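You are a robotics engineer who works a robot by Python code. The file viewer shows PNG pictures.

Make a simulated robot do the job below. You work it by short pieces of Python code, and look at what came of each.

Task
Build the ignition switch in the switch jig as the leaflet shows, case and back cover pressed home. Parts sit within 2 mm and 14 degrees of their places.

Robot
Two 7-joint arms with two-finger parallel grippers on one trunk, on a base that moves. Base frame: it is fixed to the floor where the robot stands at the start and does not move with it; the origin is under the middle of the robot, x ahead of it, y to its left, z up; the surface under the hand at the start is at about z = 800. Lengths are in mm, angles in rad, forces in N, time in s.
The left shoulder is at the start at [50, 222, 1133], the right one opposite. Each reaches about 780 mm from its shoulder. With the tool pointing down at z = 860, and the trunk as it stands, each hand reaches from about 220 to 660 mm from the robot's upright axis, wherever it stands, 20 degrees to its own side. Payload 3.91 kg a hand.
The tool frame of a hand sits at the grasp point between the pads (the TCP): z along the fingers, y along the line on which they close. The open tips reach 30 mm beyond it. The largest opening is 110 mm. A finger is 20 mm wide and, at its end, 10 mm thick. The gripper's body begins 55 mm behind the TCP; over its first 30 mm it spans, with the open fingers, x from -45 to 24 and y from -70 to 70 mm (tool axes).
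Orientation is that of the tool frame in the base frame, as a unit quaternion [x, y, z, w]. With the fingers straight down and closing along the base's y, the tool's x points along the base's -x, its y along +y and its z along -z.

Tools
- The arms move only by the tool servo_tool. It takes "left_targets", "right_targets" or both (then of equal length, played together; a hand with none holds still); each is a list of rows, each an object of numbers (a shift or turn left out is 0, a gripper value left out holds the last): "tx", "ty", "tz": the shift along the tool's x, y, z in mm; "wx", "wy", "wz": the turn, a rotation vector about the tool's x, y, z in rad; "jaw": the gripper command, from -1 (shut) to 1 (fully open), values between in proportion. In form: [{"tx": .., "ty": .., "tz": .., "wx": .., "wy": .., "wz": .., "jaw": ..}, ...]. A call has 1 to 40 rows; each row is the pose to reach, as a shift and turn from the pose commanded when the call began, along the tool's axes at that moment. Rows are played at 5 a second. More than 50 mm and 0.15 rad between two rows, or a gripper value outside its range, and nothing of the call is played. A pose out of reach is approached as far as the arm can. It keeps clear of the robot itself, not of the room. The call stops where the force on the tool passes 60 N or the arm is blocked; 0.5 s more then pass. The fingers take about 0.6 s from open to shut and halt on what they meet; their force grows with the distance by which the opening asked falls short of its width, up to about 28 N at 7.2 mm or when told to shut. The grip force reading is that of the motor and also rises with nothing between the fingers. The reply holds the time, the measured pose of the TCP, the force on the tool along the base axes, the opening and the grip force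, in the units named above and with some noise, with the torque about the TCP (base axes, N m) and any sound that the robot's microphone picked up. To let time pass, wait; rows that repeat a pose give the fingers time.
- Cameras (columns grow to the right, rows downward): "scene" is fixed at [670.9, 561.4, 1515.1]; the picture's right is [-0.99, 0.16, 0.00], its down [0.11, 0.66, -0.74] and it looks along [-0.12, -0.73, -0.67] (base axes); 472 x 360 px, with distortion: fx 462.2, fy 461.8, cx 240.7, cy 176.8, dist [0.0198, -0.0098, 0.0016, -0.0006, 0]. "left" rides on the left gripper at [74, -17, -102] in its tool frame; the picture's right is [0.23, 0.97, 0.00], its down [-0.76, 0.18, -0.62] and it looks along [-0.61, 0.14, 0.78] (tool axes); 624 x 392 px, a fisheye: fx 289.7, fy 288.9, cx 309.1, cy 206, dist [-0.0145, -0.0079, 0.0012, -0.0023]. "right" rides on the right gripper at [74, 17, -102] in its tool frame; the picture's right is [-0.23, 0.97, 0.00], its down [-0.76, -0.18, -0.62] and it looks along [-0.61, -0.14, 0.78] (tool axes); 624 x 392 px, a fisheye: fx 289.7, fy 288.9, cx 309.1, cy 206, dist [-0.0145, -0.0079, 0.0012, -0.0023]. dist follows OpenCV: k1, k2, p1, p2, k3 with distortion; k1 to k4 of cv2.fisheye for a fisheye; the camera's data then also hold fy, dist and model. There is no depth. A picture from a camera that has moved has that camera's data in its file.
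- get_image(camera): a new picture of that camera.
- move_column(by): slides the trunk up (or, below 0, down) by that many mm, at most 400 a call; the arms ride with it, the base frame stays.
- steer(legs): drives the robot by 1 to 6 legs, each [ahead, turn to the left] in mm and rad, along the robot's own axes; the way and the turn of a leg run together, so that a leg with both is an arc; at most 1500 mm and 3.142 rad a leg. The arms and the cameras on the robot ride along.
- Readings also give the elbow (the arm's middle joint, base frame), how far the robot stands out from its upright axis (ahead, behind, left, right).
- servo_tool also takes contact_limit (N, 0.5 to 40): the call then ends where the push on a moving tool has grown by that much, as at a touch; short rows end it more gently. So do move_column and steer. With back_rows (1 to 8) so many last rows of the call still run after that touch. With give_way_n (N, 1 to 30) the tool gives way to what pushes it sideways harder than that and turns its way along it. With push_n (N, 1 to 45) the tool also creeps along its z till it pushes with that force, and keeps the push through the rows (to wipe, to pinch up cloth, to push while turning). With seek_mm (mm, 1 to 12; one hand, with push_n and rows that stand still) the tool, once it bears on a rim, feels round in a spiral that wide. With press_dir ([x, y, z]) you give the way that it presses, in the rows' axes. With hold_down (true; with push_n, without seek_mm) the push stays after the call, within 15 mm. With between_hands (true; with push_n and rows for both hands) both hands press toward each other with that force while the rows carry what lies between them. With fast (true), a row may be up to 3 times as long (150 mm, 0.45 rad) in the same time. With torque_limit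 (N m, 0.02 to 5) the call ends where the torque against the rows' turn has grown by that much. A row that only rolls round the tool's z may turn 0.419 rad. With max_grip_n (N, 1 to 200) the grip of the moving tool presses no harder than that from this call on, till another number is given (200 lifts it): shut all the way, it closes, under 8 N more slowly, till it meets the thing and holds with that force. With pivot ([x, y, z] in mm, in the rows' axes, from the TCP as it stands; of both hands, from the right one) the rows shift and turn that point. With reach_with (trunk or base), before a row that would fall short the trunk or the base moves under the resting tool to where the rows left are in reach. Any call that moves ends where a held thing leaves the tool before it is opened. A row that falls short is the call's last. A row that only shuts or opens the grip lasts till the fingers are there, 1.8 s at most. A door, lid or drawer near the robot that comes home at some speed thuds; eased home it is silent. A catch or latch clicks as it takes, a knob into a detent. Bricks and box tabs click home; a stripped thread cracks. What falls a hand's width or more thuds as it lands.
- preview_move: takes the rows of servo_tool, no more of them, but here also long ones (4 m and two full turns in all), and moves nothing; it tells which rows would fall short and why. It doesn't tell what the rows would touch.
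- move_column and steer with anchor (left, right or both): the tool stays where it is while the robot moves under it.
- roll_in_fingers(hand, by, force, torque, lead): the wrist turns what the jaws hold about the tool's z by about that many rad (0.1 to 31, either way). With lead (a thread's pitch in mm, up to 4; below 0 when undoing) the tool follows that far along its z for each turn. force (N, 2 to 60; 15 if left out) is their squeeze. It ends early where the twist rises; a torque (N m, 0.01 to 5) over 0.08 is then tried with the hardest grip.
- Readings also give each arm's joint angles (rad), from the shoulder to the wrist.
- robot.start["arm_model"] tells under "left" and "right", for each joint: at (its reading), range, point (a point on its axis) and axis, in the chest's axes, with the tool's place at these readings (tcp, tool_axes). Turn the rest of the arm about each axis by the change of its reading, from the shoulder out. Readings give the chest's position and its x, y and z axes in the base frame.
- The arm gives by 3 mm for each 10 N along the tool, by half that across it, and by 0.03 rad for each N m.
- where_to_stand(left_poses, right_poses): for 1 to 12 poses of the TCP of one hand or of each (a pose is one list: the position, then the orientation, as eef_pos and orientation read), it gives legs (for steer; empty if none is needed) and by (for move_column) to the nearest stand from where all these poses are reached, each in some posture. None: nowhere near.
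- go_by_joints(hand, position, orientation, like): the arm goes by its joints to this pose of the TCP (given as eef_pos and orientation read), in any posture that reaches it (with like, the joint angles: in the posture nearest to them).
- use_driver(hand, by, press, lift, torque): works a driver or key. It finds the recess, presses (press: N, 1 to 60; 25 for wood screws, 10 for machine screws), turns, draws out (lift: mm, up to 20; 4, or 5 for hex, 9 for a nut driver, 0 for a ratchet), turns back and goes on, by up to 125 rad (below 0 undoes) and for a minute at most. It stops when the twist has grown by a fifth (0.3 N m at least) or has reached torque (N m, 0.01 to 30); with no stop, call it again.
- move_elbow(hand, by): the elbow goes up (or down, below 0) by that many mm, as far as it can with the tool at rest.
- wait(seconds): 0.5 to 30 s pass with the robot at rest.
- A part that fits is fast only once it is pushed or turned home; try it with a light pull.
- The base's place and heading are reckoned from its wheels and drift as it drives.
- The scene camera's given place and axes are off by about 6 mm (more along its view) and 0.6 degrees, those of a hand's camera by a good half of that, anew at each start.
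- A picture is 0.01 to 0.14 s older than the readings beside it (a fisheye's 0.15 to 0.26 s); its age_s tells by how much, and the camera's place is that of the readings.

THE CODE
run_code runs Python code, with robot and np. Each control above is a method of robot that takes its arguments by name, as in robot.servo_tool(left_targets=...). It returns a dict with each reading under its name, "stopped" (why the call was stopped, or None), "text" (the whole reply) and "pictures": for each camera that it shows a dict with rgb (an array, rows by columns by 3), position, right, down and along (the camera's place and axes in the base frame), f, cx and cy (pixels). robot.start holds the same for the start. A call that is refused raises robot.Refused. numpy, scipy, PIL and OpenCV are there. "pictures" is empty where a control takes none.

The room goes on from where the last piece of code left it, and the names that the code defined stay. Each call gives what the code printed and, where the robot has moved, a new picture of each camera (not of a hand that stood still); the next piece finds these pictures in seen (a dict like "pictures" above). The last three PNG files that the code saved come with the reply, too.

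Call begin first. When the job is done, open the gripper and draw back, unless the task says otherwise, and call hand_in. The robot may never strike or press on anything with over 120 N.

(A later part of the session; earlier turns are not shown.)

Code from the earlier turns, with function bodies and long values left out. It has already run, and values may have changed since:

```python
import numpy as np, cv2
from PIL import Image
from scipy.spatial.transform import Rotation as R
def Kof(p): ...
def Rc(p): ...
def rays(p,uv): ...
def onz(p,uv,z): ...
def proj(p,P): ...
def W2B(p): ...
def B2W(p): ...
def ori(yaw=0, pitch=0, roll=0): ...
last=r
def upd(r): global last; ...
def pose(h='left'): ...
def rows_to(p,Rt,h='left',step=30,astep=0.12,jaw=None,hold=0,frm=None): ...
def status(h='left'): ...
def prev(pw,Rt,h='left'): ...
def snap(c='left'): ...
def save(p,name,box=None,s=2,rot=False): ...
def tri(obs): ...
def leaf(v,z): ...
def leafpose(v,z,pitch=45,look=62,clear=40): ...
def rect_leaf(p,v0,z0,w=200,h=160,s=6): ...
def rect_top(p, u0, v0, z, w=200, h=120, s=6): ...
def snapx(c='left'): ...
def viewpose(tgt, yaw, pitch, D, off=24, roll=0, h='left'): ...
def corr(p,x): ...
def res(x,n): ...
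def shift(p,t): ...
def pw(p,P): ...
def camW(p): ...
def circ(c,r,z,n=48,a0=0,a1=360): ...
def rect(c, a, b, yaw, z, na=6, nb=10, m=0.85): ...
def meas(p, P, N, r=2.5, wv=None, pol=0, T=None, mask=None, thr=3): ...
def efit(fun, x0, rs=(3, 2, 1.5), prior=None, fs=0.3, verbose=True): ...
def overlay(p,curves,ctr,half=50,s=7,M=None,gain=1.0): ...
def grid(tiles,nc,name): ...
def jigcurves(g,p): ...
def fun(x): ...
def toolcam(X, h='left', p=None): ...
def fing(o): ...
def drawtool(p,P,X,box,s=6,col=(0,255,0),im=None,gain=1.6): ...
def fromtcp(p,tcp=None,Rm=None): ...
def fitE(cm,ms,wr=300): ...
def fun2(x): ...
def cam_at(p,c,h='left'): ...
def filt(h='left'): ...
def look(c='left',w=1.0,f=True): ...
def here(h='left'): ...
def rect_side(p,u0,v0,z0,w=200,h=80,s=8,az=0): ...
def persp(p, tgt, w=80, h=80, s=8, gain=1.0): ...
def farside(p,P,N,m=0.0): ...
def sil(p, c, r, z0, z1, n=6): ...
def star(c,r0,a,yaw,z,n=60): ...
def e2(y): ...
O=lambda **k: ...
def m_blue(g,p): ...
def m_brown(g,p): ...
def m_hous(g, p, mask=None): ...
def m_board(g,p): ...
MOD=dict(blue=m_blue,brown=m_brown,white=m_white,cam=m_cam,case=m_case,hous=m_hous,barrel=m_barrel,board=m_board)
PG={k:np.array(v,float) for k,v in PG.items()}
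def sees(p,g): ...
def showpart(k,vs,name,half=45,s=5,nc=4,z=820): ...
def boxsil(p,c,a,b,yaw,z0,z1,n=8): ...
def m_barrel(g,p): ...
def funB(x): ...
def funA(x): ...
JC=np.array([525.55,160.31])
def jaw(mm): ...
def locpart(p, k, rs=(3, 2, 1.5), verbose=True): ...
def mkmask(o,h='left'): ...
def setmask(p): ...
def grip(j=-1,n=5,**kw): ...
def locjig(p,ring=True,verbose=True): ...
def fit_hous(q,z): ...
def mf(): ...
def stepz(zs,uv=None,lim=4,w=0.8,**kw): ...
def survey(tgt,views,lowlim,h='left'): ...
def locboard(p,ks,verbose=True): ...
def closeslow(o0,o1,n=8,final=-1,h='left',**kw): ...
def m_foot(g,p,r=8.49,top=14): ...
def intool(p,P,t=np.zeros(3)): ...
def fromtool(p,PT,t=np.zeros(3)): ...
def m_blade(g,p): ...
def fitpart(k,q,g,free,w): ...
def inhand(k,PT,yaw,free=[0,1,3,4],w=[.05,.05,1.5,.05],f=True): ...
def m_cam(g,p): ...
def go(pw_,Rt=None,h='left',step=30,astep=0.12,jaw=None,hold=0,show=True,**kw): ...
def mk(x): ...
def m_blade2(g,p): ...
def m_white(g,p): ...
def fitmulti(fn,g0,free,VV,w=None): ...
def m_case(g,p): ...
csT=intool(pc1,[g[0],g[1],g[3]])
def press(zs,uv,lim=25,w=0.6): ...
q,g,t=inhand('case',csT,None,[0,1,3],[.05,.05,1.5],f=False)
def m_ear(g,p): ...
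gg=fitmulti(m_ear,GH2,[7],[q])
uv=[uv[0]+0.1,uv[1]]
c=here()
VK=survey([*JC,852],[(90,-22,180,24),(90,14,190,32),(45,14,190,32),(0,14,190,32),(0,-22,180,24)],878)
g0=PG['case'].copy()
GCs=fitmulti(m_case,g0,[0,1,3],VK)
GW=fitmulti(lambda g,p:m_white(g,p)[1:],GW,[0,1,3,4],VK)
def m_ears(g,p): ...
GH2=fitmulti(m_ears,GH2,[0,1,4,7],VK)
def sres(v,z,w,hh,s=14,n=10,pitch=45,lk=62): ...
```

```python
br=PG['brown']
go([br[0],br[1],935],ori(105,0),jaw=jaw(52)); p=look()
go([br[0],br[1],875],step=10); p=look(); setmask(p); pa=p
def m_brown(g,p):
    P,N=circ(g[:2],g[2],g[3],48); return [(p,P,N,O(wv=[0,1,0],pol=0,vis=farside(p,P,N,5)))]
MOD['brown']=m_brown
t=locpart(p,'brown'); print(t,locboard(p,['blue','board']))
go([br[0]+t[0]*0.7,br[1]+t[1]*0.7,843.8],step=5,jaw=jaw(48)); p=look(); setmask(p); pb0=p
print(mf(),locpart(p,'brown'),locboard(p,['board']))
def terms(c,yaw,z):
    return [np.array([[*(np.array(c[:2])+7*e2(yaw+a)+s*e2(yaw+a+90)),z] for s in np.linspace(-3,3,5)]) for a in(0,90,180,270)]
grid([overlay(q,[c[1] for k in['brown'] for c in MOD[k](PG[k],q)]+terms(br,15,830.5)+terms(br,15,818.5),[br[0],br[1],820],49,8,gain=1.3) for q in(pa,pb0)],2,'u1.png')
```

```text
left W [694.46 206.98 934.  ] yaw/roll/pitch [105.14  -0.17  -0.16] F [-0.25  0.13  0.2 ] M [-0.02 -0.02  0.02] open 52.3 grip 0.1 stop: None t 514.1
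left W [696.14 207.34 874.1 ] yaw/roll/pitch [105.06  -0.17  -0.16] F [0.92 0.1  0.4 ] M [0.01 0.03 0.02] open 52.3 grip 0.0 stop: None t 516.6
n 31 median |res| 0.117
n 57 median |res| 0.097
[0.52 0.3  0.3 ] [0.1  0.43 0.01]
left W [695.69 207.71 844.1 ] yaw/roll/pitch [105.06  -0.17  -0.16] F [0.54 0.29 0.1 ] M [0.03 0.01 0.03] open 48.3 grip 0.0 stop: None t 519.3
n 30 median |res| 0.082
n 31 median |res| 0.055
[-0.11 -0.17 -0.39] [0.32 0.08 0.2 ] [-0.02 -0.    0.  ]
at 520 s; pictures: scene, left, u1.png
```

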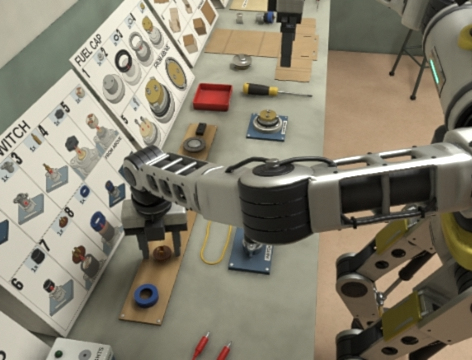

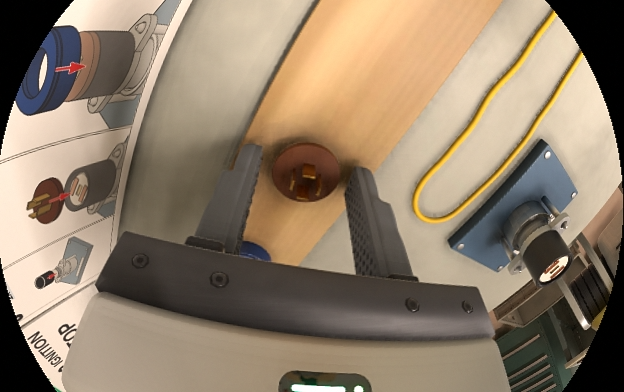

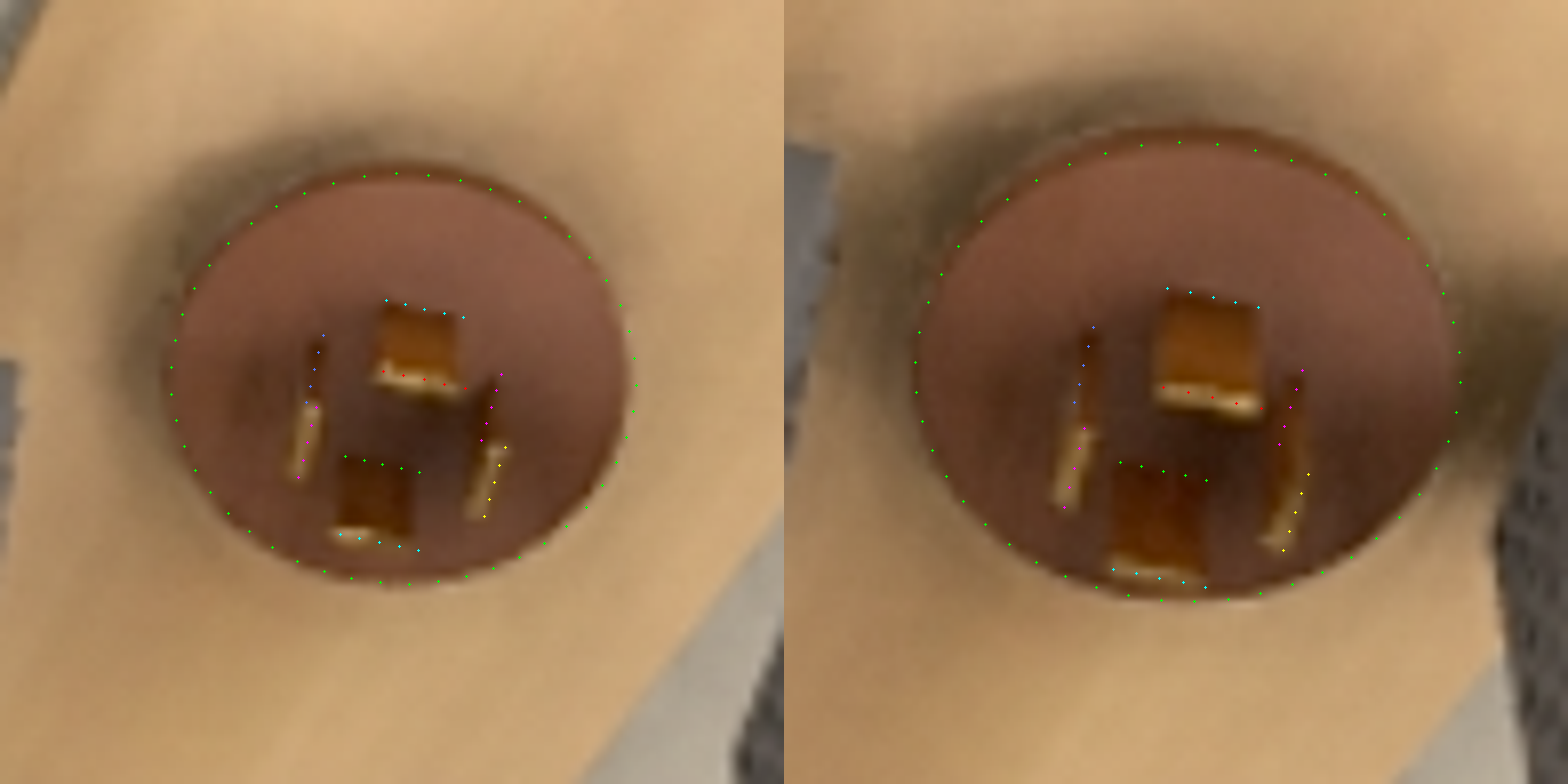

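```python
c=here(); go([c[0],c[1],843.4])
r=upd(robot.servo_tool(left_targets=[dict(jaw=-1)]*7,max_grip_n=15)); status()
p=look(); setmask(p); pb1=p; status()
g=fitpart('brown',pb1,br,[0,1,3],[.05,.05,1.5]); print('after',g)
brT=intool(pb1,[g[0],g[1],g[3]]); print(brT)
c=here(); go([c[0],c[1],851],step=3); p=look(); setmask(p); status()
P=fromtool(p,brT); g2=br.copy(); g2[:2]=P[:2]; g2[3]=P[2]
print(P,fitpart('brown',p,g2,[0,1,3],[.05,.05,1.5]))
grid([overlay(q,[c[1] for c in m_brown(gg,q)]+terms(gg,15,gg[3]+12)+terms(gg,15,gg[3]),[gg[0],gg[1],gg[3]],49,8,gain=1.3) for q,gg in((pb1,g),(p,g2))],2,'u1.png')
```

```text
left W [695.73 207.62 843.6 ] yaw/roll/pitch [105.06  -0.17  -0.16] F [ 0.57  0.51 -1.5 ] M [ 0.02  0.01 -0.01] open 48.3 grip 0.1 stop: None t 520.7
left W [696.55 207.69 842.  ] yaw/roll/pitch [105.06  -0.17  -0.16] F [-0.06 -0.44 -0.1 ] M [-0.04 -0.01 -0.02] open 35.0 grip 13.9 stop: None t 522.9
left W [696.55 207.69 842.  ] yaw/roll/pitch [105.06  -0.17  -0.16] F [ 0.16 -0.16  1.  ] M [0. 0. 0.] open 35.0 grip 13.8 stop: None t 523.9
n 21 median |res| 0.056
after [696.69 207.63  17.97 818.49]
[-0.47 -0.28 24.85]
left W [696.61 206.86 850.5 ] yaw/roll/pitch [105.06  -0.17  -0.16] F [-0.09 -0.98 -0.6 ] M [ 0.02 -0.02 -0.02] open 35.0 grip 13.3 stop: None t 524.8
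left W [696.74 207.12 850.1 ] yaw/roll/pitch [105.06  -0.17  -0.16] F [ 0.09  0.98 -0.3 ] M [-0.02  0.03 -0.03] open 35.0 grip 13.8 stop: None t 525.8
n 21 median |res| 0.042
[696.7  207.63 826.11] [696.66 207.6   17.97 826.11]
at 526 s; pictures: scene, left, u1.png
```

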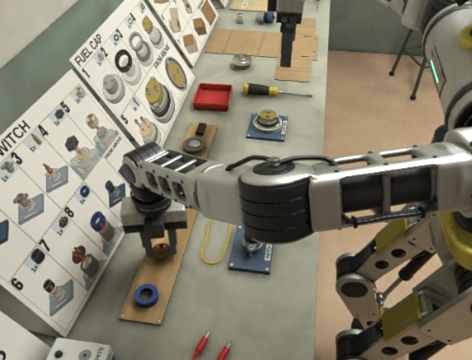

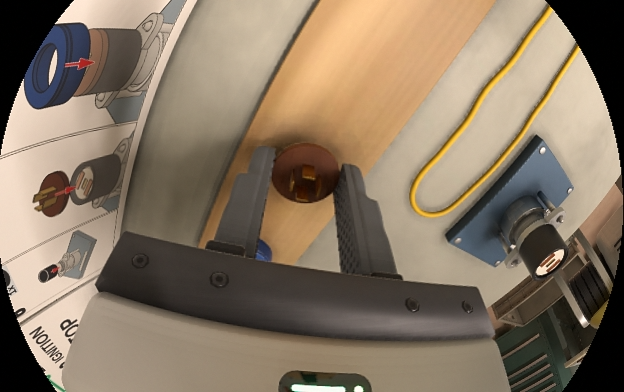

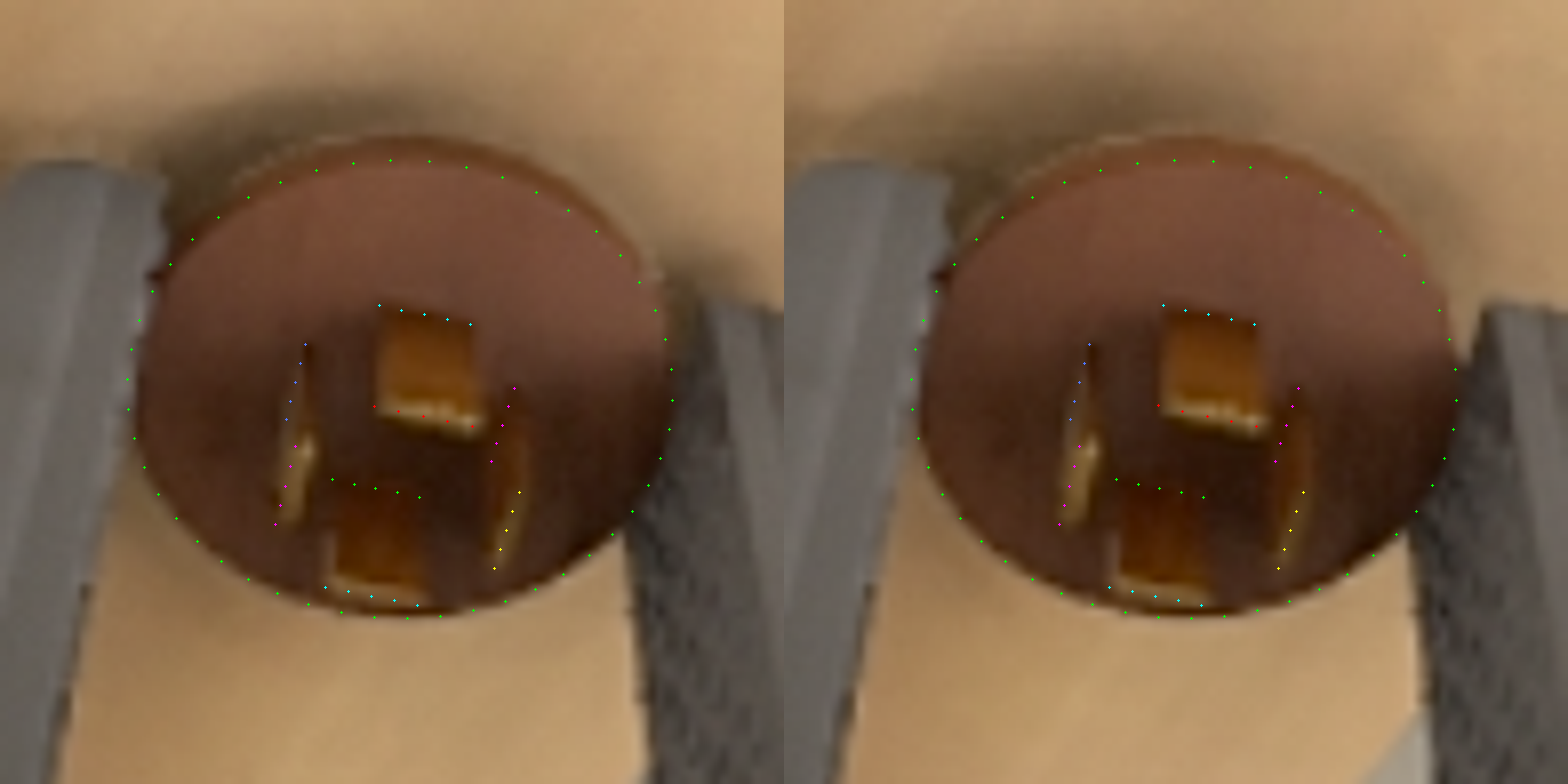

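```python
brT=np.array([-0.47,-0.1,24.85])
c=here(); go([c[0],c[1],935],step=15)
aim=np.array([525.35,160.66])
go([aim[0],aim[1],935],ori(89.55,0),step=20,astep=0.1)
go([aim[0]+0.1,aim[1]-0.4,899],step=5)
q,g,t=inhand('brown',brT,None,[0,1,3],[.5,.5,1.5]); P=fromtool(q,brT,t); print('err',P[:2]-aim)
Image.fromarray(overlay(q,[c[1] for c in m_brown(g,q)+m_case(GCs,q)[::2]]+terms(P,89.55,P[2]+12),[*JC,866],56,8,gain=1.5)).save('u1.png')
```

```text
left W [696.08 205.95 935.5 ] yaw/roll/pitch [105.06  -0.17  -0.16] F [ 0.32  0.   -0.2 ] M [ 0.01  0.   -0.02] open 35.0 grip 14.3 stop: None t 527.5
left W [525.05 160.77 934.6 ] yaw/roll/pitch [89.66 -0.09 -0.07] F [-0.51 -0.06  0.4 ] M [-0.01  0.05  0.  ] open 35.0 grip 13.5 stop: None t 529.7
left W [525.27 160.42 898.8 ] yaw/roll/pitch [89.66 -0.09 -0.07] F [ 0.09  0.35 -0.1 ] M [-0.03  0.01 -0.01] open 35.0 grip 13.5 stop: None t 531.6
n 51 median |res| 0.09
n 21 median |res| 0.058
shift [-0.49  0.33 -0.3 ] pred [525.06 161.06 873.84] seen [525.17 161.02 873.84] F [-0.13 -0.08 -0.16]
err [-0.29  0.4 ]
at 533 s; pictures: scene, left, u1.png
```

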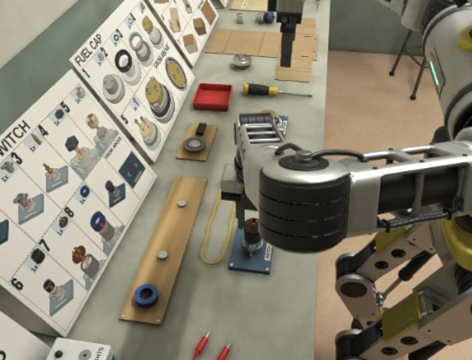

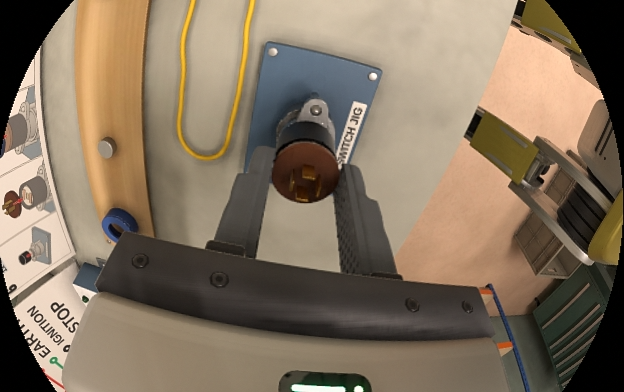

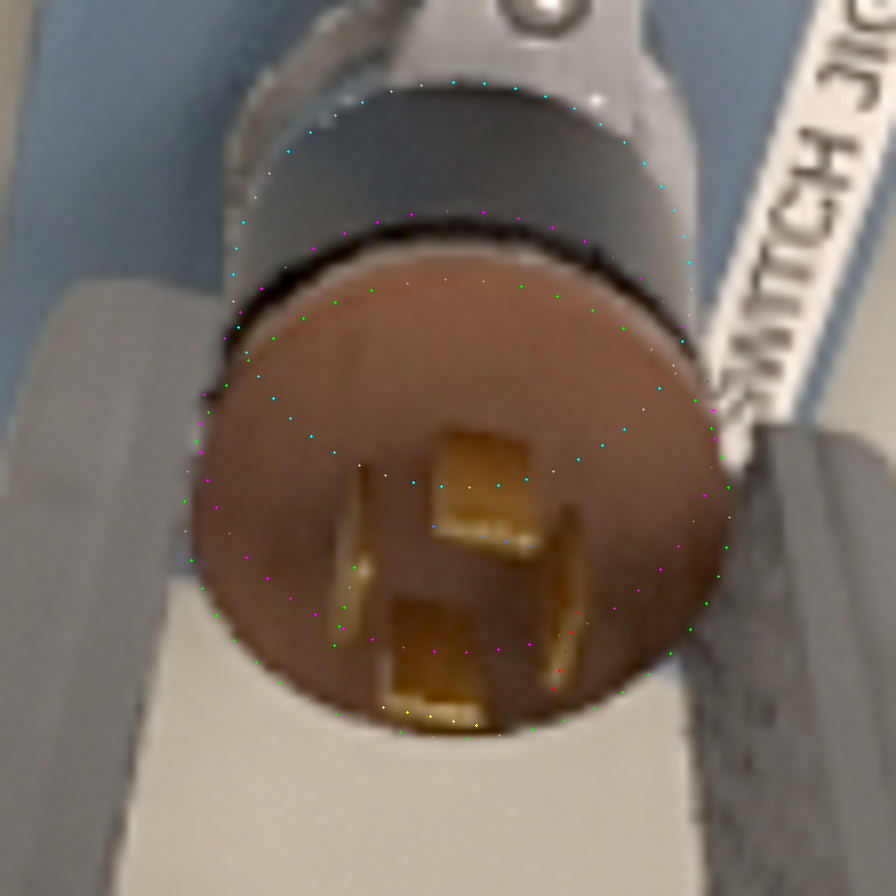

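```python
c=here(); uv=[c[0]+0.25,c[1]-0.3]
stepz([896.5],uv=uv,lim=2.5)
q,g,t=inhand('brown',brT,None,[0,1,3],[.5,.5,1.5],f=False); P=fromtool(q,brT,t); e=P[:2]-aim; print('err',e)
uv=[uv[0]-0.6*e[0],uv[1]-0.6*e[1]]
press([895.5,894.7,894,893.3,892.6,892],uv,lim=1.5,w=1.0)
q,g,t=inhand('brown',brT,None,[0,1,3],[.5,.5,1.5],f=False); P=fromtool(q,brT,t); print('err',P[:2]-aim)
Image.fromarray(overlay(q,[c[1] for c in m_brown(g,q)+m_case(GCs,q)[2:]]+terms(P,89.55,P[2]+12),[*JC,866],56,8,gain=1.5)).save('u1.png')
```

```text
z 896.5 meas [526.22 160.11 896.3 ] F [-0.04 -0.   -0.43] M [ 0.05 -0.03  0.  ] open 35.0 None
n 51 median |res| 0.065
n 21 median |res| 0.069
shift [-0.61  0.13 -0.29] pred [525.18 160.56 871.36] seen [525.31 160.52 871.36] F [-0.08 -0.16 -0.05]
err [-0.17 -0.1 ]
z 895.5 meas [526.6  161.19 895.4 ] F [-0.06  0.14 -0.16] M [-0.02 -0.03 -0.02] open 35.0 None
z 894.7 meas [526.5  161.15 894.9 ] F [ 0.04 -0.25  1.2 ] M [-0.    0.03 -0.02] open 35.0 None
z 894 meas [526.5  161.15 894.9 ] F [-0.07  0.17  2.78] M [ 0.02  0.06 -0.01] open 35.0 None
n 52 median |res| 0.066
n 21 median |res| 0.055
shift [0.06 0.22 0.58] pred [525.96 160.71 869.73] seen [526.07 160.67 869.73] F [0.12 0.47 2.71]
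err [0.61 0.05]
at 541 s; pictures: scene, left, u1.png
```

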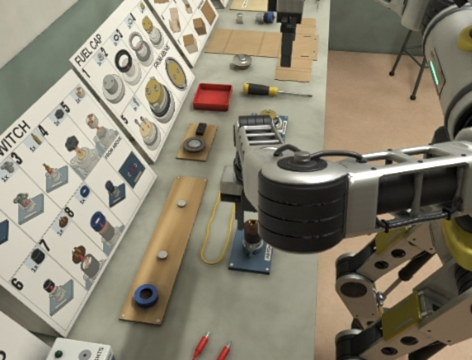

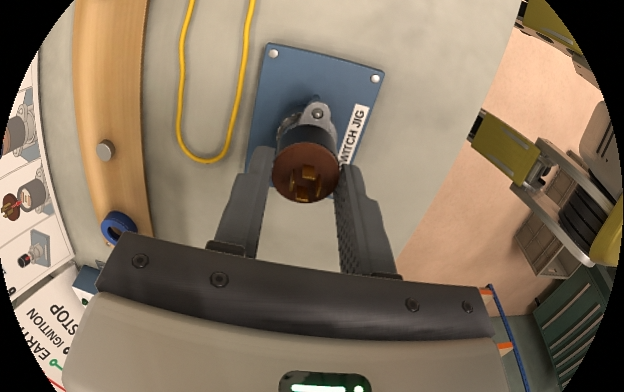

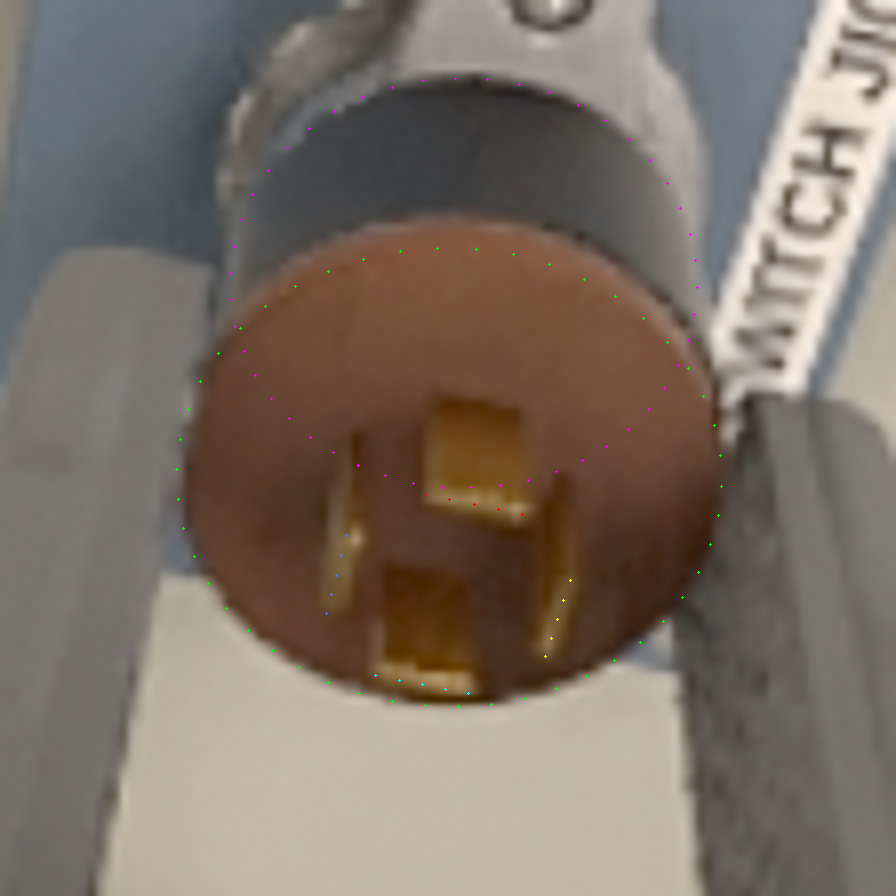

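```python
e=np.array([0.55,0.05])
for k in range(4):
    uv=[uv[0]-0.8*e[0],uv[1]-0.8*e[1]]
    go([uv[0],uv[1],895.0],show=False)
    q,g,t=inhand('brown',brT,None,[0,1,3],[.5,.5,1.5],f=False); P=fromtool(q,brT,t); e=P[:2]-aim; print('err',e)
    if np.linalg.norm(e)<0.3: break
if np.linalg.norm(e)<0.5:
    go(here(),jaw=jaw(50),hold=5); p=look(f=False); setmask(p); t=locjig(p,False); q=shift(p,t)
    g0=br.copy(); g0[:2]=aim; g0[3]=868.5
    g=fitpart('brown',q,g0,[0,1,3],[.05,.05,1]); print(g)
    Image.fromarray(overlay(q,[c[1] for c in m_brown(g0,q)+m_case(GCs,q)[2:]]+terms(g0,89.55,g0[3]+12),[*JC,866],56,8,gain=1.5)).save('u1.png')
```

```text
n 51 median |res| 0.05
n 21 median |res| 0.058
shift [-0.36  0.18 -0.35] pred [525.09 160.63 869.8 ] seen [525.21 160.6  869.79] F [0.39 0.29 0.3 ]
err [-0.26 -0.03]
left W [524.86 161.34 895.1 ] yaw/roll/pitch [89.5  0.  -0. ] F [ 0.28  0.73 -0.7 ] M [ 0.02  0.02 -0.01] open 50.0 grip 0.0 stop: None t 543.6
n 56 median |res| 0.07
n 31 median |res| 0.074
[525.14 159.94  17.97 868.52]
at 545 s; pictures: scene, left, u1.png
```

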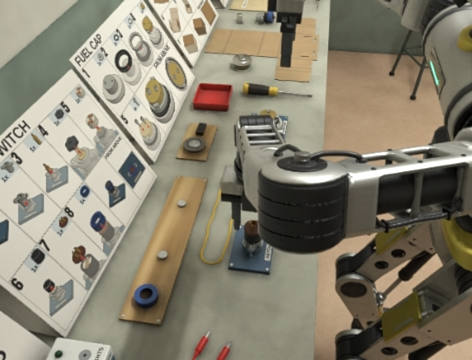

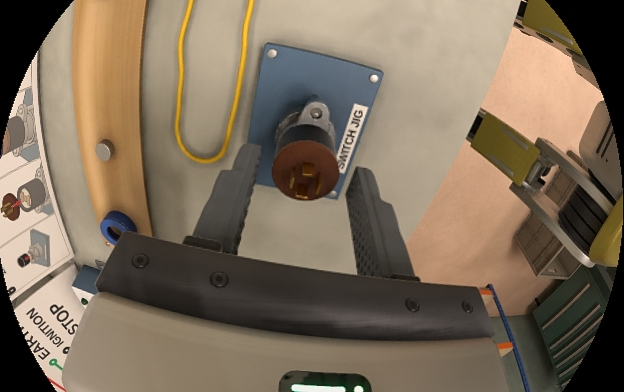

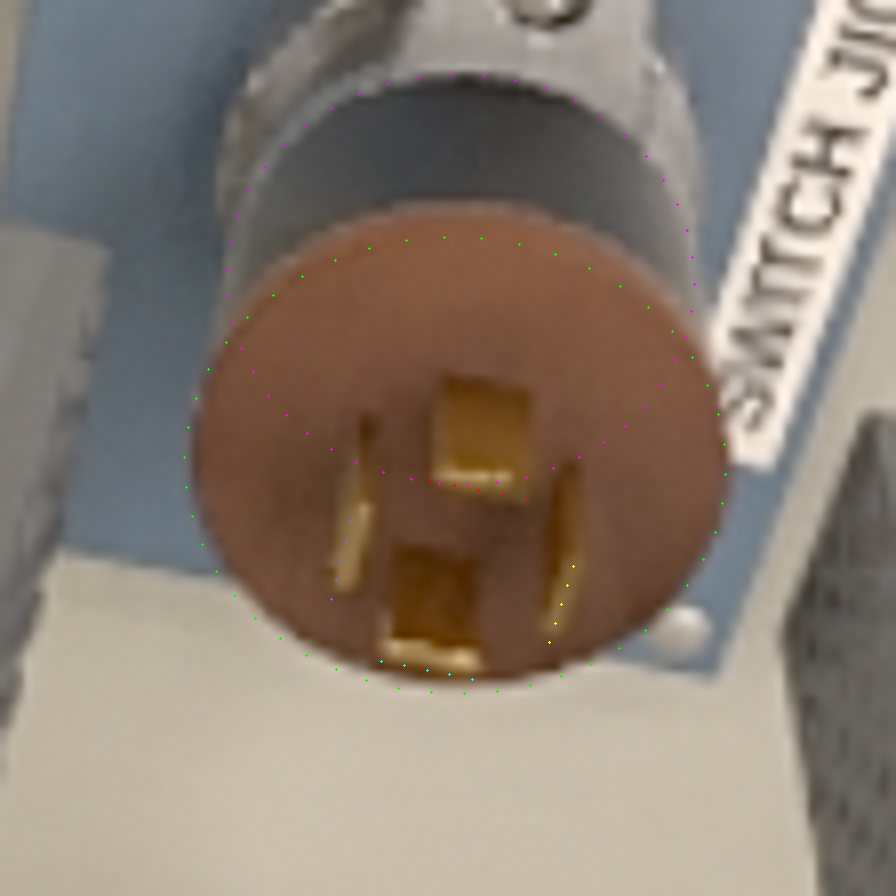

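```python
c=here(); go([c[0],c[1],932],step=8); go(here(),jaw=1,hold=2)
VK=survey([*JC,856],[(90,-22,185,24),(90,16,195,32),(140,14,195,32),(45,16,195,32),(0,16,195,32),(0,-22,185,24)],892)
def m_brown2(g,p):
    P,N=circ(g[:2],g[2],g[3],48); L=[(p,P,N,O(wv=[1,-1,0],pol=-1,vis=farside(p,P,N,0)))]
    P,N=circ(g[:2],g[2],g[3]-g[4],48); L.append((p,P,N,O(wv=[1,-1,0],pol=-1,vis=~farside(p,P,N,25))))
    return L
GP=fitmulti(m_brown2,[*aim,17.97,868.3,4],[0,1,2,3,4],VK); print(GP)
GCs2=fitmulti(lambda g,p:m_case(g,p)[1:],GCs,[0,1,3],VK); print(GCs2)
GH2=fitmulti(m_ears,GH2,[0,1,4,7],VK); print(GH2)
grid([overlay(p,[c[1] for c in m_brown2(GP,p)]+terms(GP,89.55,GP[3]+12),[*JC,856],56,5,gain=1.3) for p in VK],3,'u1.png')
```

```text
left W [525.52 160.93 931.2 ] yaw/roll/pitch [89.66  0.   -0.  ] F [ 0.82 -0.25  0.1 ] M [-0.02 -0.01  0.02] open 50.0 grip 0.1 stop: None t 546.1
left W [525.59 160.74 931.  ] yaw/roll/pitch [89.66  0.   -0.  ] F [-0.54  0.35  0.  ] M [ 0.03  0.   -0.02] open 109.9 grip 0.1 stop: None t 547.2
view 90 -22 shift [-0.1  -0.09 -0.83]
view 90 16 shift [ 0.28 -0.36 -0.22]
view 140 14 shift [-0.36 -0.7   0.14]
view 45 16 shift [-0.29  0.26  0.52]
view 0 16 shift [-0.22 -0.08 -0.11]
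view 0 -22 shift [ 0.66 -0.07 -0.5 ]
n 238 median |res| 0.232
[525.22 160.01  17.83 868.66   3.63]
n 120 median |res| 0.189
[524.95 160.64  17.81 864.1  805.98]
n 181 median |res| 0.235
[525.06 160.6    9.48 844.9   89.63  24.93   3.15 840.44   7.3   17.99]
at 565 s; pictures: scene, left, u1.png
```

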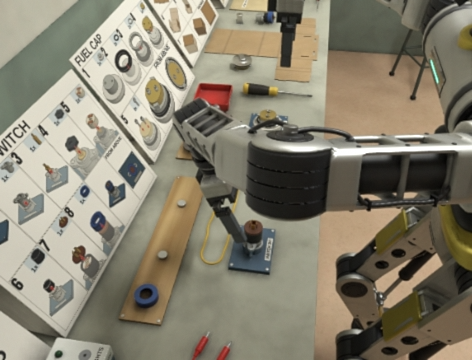

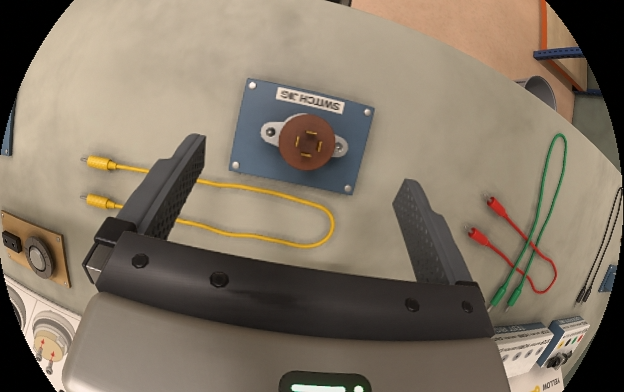

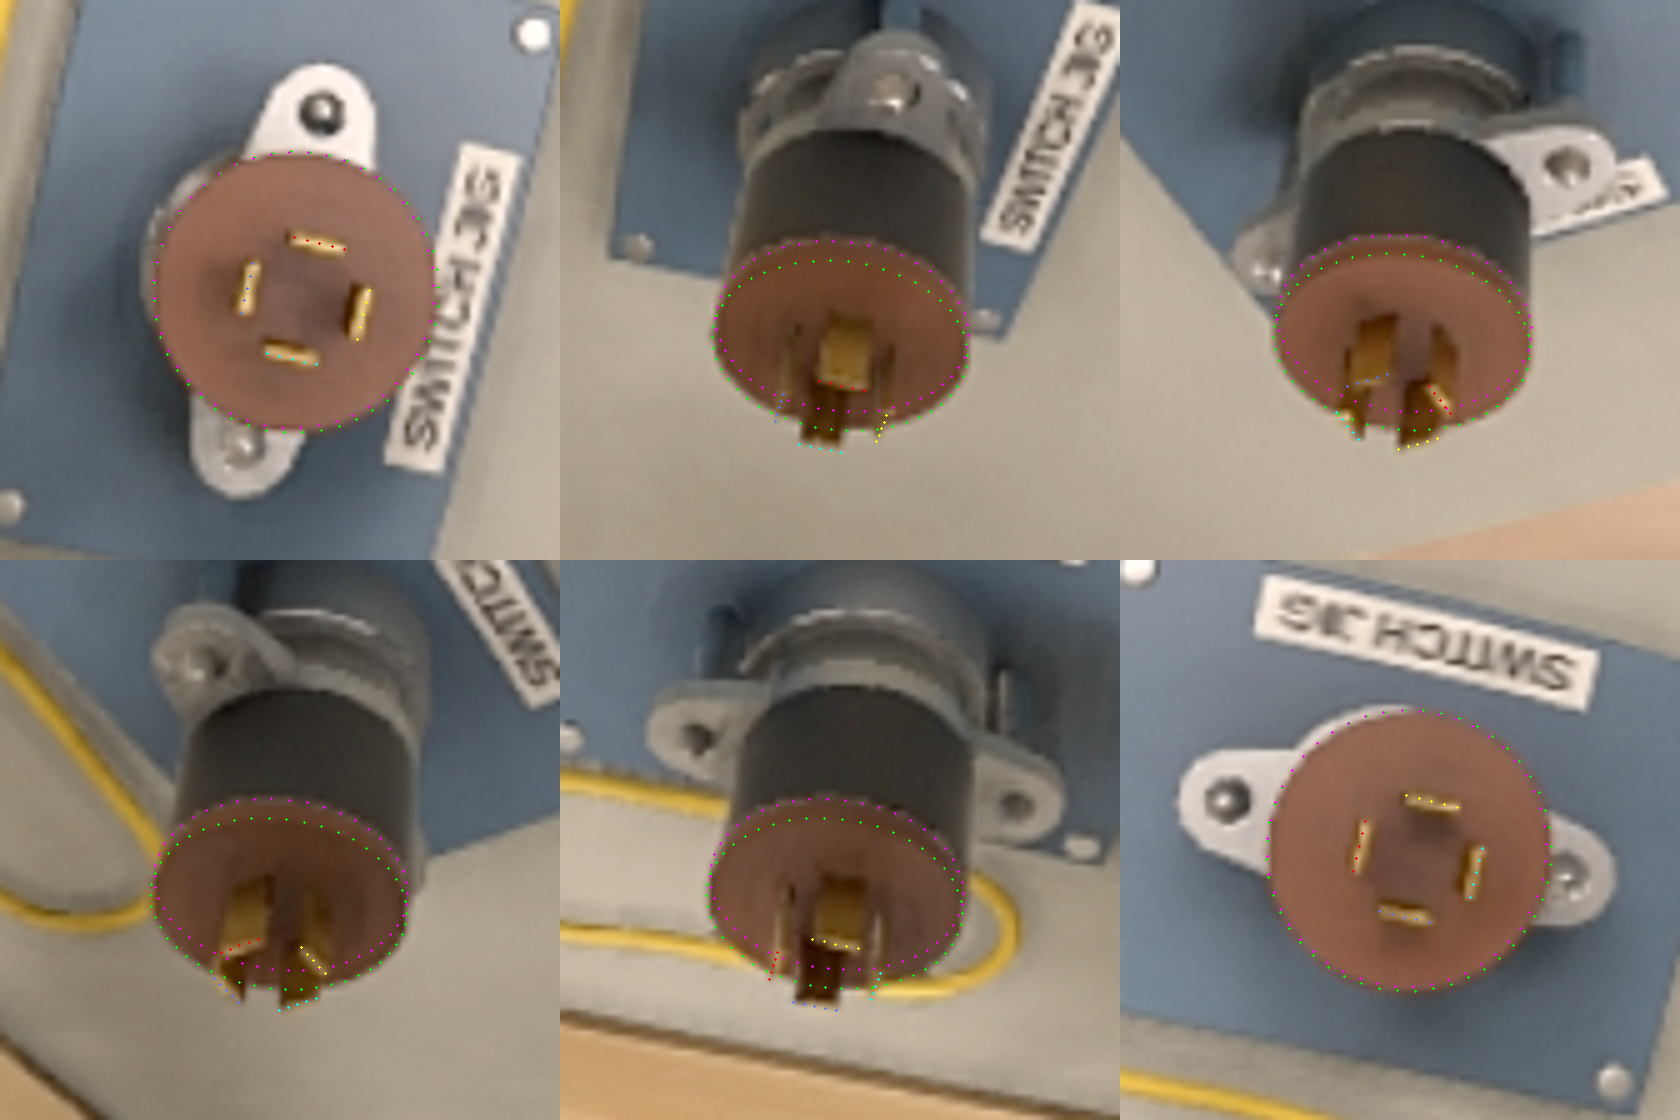

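```python
bl=PG['blue']
go([600,230,945],ori(45,0),show=False)
go([bl[0],bl[1],925],ori(90,0),jaw=jaw(58)); p=look(); print(last['left_joint angles'])
go([bl[0],bl[1],872],step=10); p=look(); setmask(p); pa=p
def m_blue(g,p):
    L=[]
    P,N=circ(g[:2],g[2],g[3],48); L.append((p,P,N,O(wv=[1,0,-1],pol=1,vis=farside(p,P,N,-3))))
    P,N=circ(g[:2],g[4],g[3],32); L.append((p,P,N,O()))
    P,N=circ(g[:2],g[2],g[3]-14.5,48); L.append((p,P,N,O(wv=[1,0,-1],pol=1,vis=~farside(p,P,N,15))))
    return L
MOD['blue']=m_blue
t=locpart(p,'blue'); print(t,locboard(p,['board']))
go([bl[0]+t[0]*0.7,bl[1]+t[1]*0.7,838.5],step=5,jaw=jaw(54)); p=look(); setmask(p); pb0=p
print(mf(),locpart(p,'blue'),locboard(p,['board']))
grid([overlay(q,[c[1] for c in m_blue(bl,q)],[bl[0],bl[1],815],56,7,gain=1.3) for q in(pa,pb0)],2,'u1.png')
```

```text
left W [698.86 302.59 924.6 ] yaw/roll/pitch [90.07  0.11 -0.35] F [ 0.35 -0.41  0.3 ] M [0.01 0.03 0.02] open 60.2 grip 0.1 stop: None t 569.4
[1.791, 0.571, -2.15, 1.169, -1.199, 1.234, -1.086]
left W [698.07 304.01 872.1 ] yaw/roll/pitch [90.07  0.2  -0.28] F [ 0.16 -0.47  0.  ] M [ 0.   -0.03 -0.01] open 58.2 grip 0.1 stop: None t 571.9
n 79 median |res| 0.104
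n 47 median |res| 0.041
[-0.66 -0.72  1.03] [-0.58 -0.41  0.57]
left W [697.73 302.53 838.5 ] yaw/roll/pitch [90.07  0.11 -0.35] F [ 0.29 -0.85  0.1 ] M [-0.03 -0.   -0.01] open 54.3 grip 0.0 stop: None t 574.6
n 80 median |res| 0.135
n 37 median |res| 0.074
[-0.09  0.01  0.08] [-0.81 -0.45  1.1 ] [-0.69 -0.06  0.61]
at 576 s; pictures: scene, left, u1.png
```

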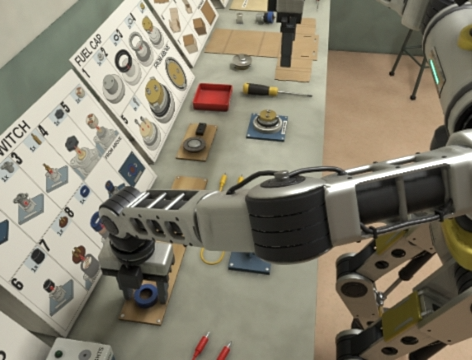

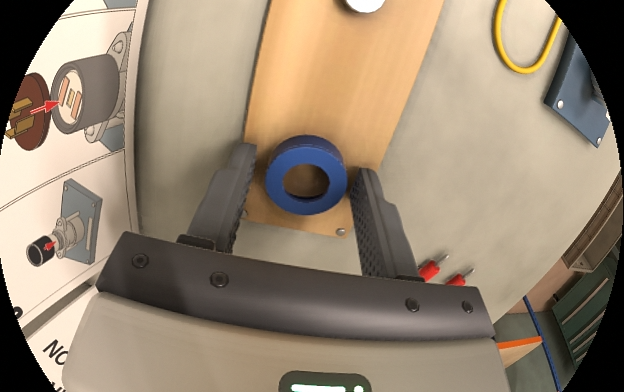

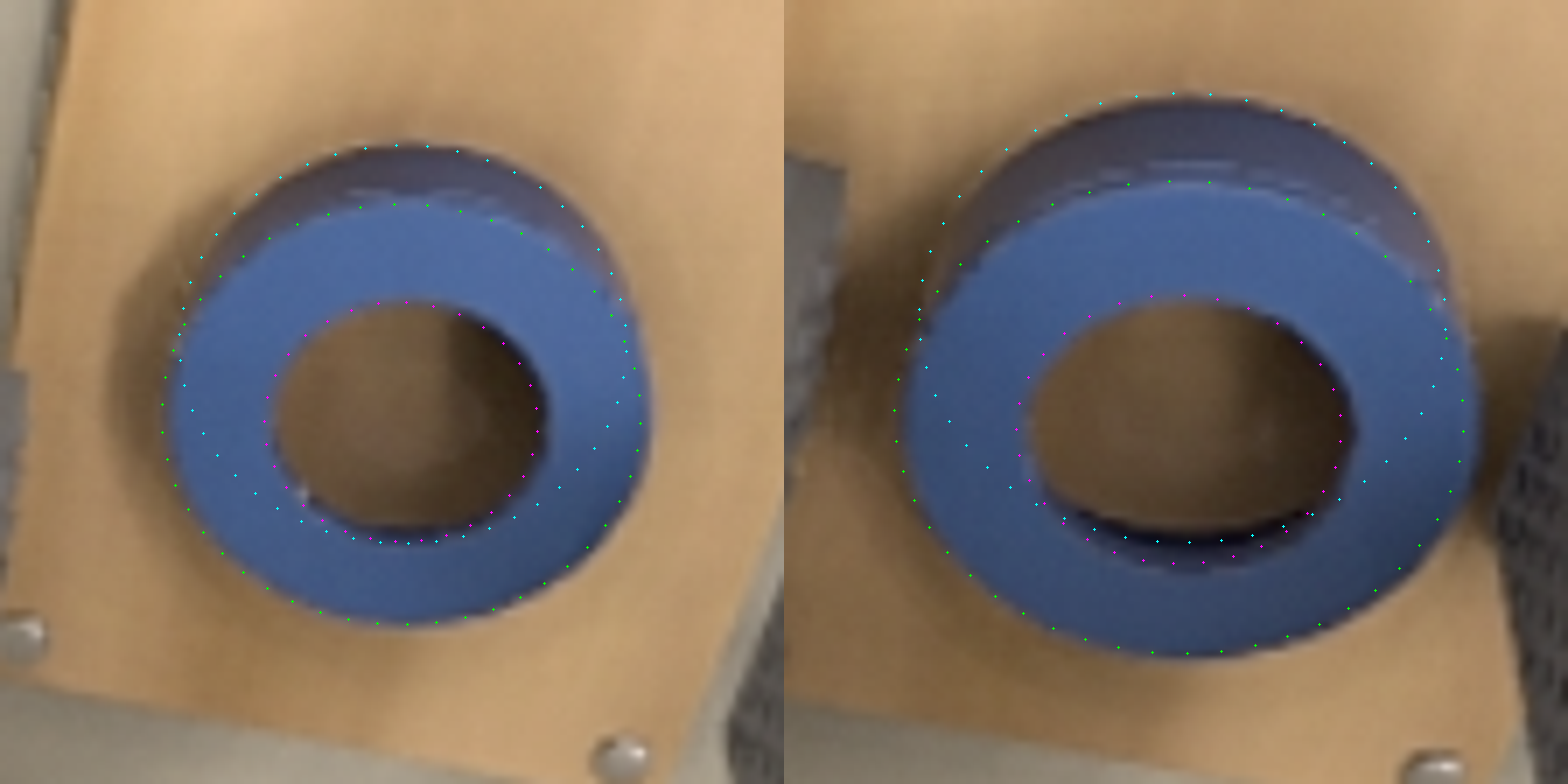

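```python
c=here(); go([c[0]-0.3,c[1],c[2]])
r=upd(robot.servo_tool(left_targets=[dict(jaw=-1)]*7,max_grip_n=28)); status()
p=look(); setmask(p); pb1=p; status()
g0=bl.copy(); g0[3]=820.9
g=fitpart('blue',pb1,g0,[0,1,3],[.05,.05,1.0]); print('after',g)
blT=intool(pb1,[g[0],g[1],g[3]]); print(blT)
c=here(); go([c[0],c[1],850],step=4); go([c[0],c[1],940],step=20)
aim=np.array([525.1,160.3])
go([aim[0],aim[1],940],ori(90,0),step=22,astep=0.1)
go([aim[0],aim[1],920],step=5)
q,g,t=inhand('blue',blT,None,[0,1,3],[.05,.05,1.5]); e=g[:2]-aim; print('err',e)
c=here(); uv=[c[0]-e[0]*0.8,c[1]-e[1]*0.8]
stepz([914,909,905],uv=uv,lim=2.5)
q,g,t=inhand('blue',blT,None,[0,1,3],[.05,.05,1.5],f=False); e=g[:2]-aim; print('err',e)
Image.fromarray(overlay(q,[c[1] for c in m_blue(g,q)+m_brown2(GP,q)[:1]],[*JC,875],62,7,gain=1.4)).save('u1.png')
```

```text
left W [697.57 302.37 838.4 ] yaw/roll/pitch [90.07  0.11 -0.35] F [-0.7   0.19  0.2 ] M [ 0.02 -0.02  0.01] open 54.3 grip 0.1 stop: None t 575.9
left W [697.57 302.37 838.3 ] yaw/roll/pitch [90.07  0.11 -0.35] F [-0.16  0.47 -0.3 ] M [ 0.01 -0.02  0.  ] open 40.3 grip 27.8 stop: None t 577.7
left W [697.57 302.37 838.3 ] yaw/roll/pitch [90.07  0.11 -0.35] F [ 0.57  0.51 -0.9 ] M [ 0.01  0.   -0.01] open 40.3 grip 28.0 stop: None t 578.7
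n 71 median |res| 0.128
after [697.75 302.13  20.7  821.34  11.79]
[-0.09 -0.23 17.15]
left W [698.04 302.53 848.6 ] yaw/roll/pitch [90.07  0.11 -0.35] F [-0.1   0.28  0.1 ] M [-0.    0.01  0.02] open 40.3 grip 28.0 stop: None t 579.6
left W [697.41 301.26 940.2 ] yaw/roll/pitch [90.07  0.11 -0.35] F [-0.06  0.51 -0.2 ] M [-0.02  0.02  0.01] open 40.3 grip 27.4 stop: None t 581.0
left W [526.47 160.93 939.4 ] yaw/roll/pitch [90.07  0.11 -0.35] F [-0.63 -0.    0.5 ] M [0.02 0.01 0.01] open 40.3 grip 27.7 stop: None t 583.7
left W [526.25 160.65 920.  ] yaw/roll/pitch [90.07  0.11 -0.35] F [-0.88 -0.19  0.4 ] M [0.   0.   0.01] open 40.3 grip 27.7 stop: None t 585.0
n 56 median |res| 0.096
n 62 median |res| 0.105
shift [-0.21  0.09 -0.72] pred [525.16 160.48 902.14] seen [525.16 160.45 901.99] F [-0.06  0.17 -0.2 ]
err [0.06 0.15]
z 914 meas [525.62 160.64 913.2 ] F [-0.03 -0.26 -0.31] M [ 0.03 -0.02 -0.03] open 40.3 None
z 909 meas [525.21 159.35 908.4 ] F [ 0.04  0.18 -0.13] M [ 0.03  0.02 -0.05] open 40.3 None
z 905 meas [525.66 159.29 905.4 ] F [ 0.18 -0.02 -0.06] M [-0.01  0.01  0.01] open 40.3 None
n 52 median |res| 0.084
n 65 median |res| 0.158
shift [-0.25  0.11 -0.52] pred [525.08 160.39 887.33] seen [524.99 160.55 887.06] F [ 0.14 -0.09 -0.04]
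err [-0.11  0.25]
at 593 s; pictures: scene, left, u1.png
```

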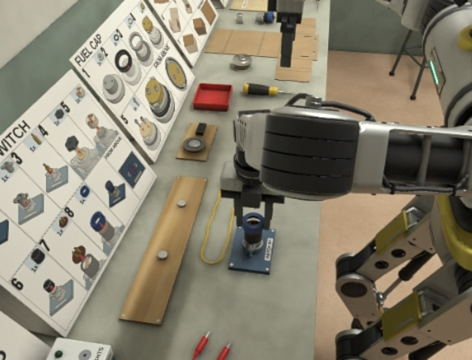

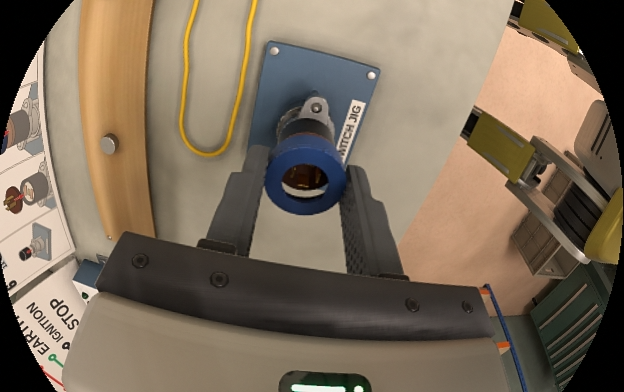

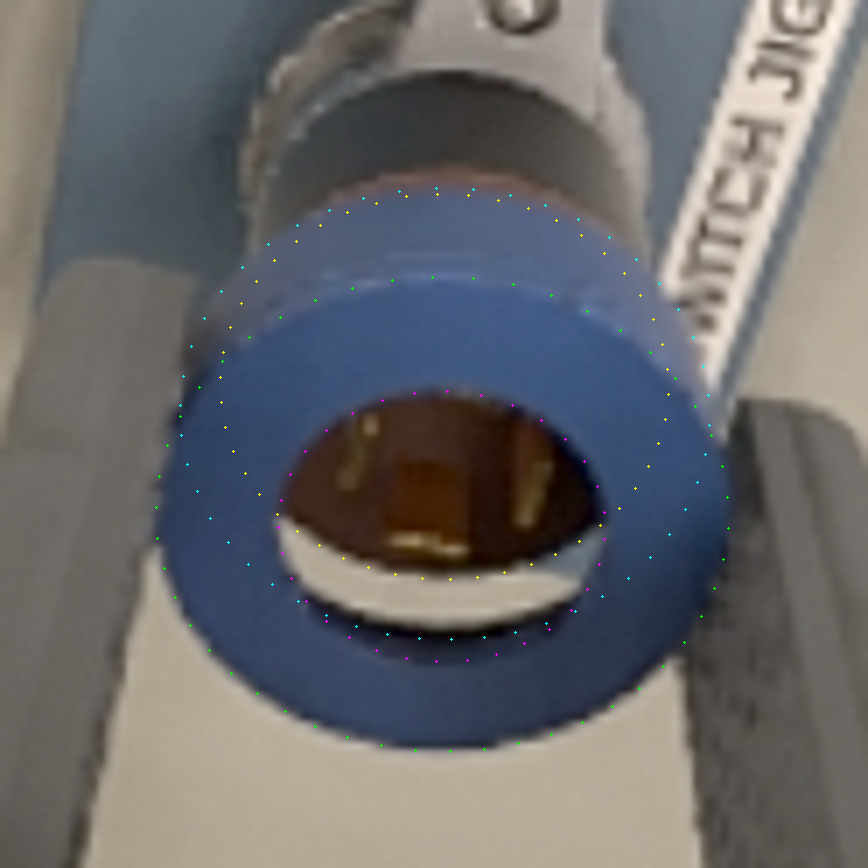

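```python
uv=[uv[0]+0.1,uv[1]-0.2]
press([903.5,902.5,901.5,900.5,899.5],uv,lim=2.5)
q,g,t=inhand('blue',blT,None,[0,1,3],[.05,.05,1.5],f=False); e=g[:2]-aim; print('err',e)
Image.fromarray(overlay(q,[c[1] for c in m_blue(g,q)],[*JC,872],62,7,gain=1.4)).save('u1.png')
```

```text
z 903.5 meas [525.84 162.2  903.5 ] F [-0.27 -0.16  0.16] M [ 0.01 -0.04  0.02] open 40.3 None
z 902.5 meas [525.08 160.04 902.  ] F [ 0.13  0.13 -0.06] M [-0.02  0.02  0.03] open 40.3 None
z 901.5 meas [524.8  160.26 901.4 ] F [ 0.15 -0.19  0.04] M [ 0.01  0.01 -0.02] open 40.3 None
z 900.5 meas [523.95 160.29 900.5 ] F [ 0.1  -0.01  0.05] M [ 0.04  0.01 -0.01] open 40.3 None
z 899.5 meas [525.56 160.2  899.6 ] F [-0.17  0.11  0.24] M [ 0.02 -0.05 -0.02] open 40.3 None
n 50 median |res| 0.077
n 67 median |res| 0.111
shift [-0.49  0.19 -0.64] pred [524.94 160.27 881.71] seen [524.86 160.18 881.73] F [ 0.04  0.01 -0.26]
err [-0.24 -0.12]
at 599 s; pictures: scene, left, u1.png
```

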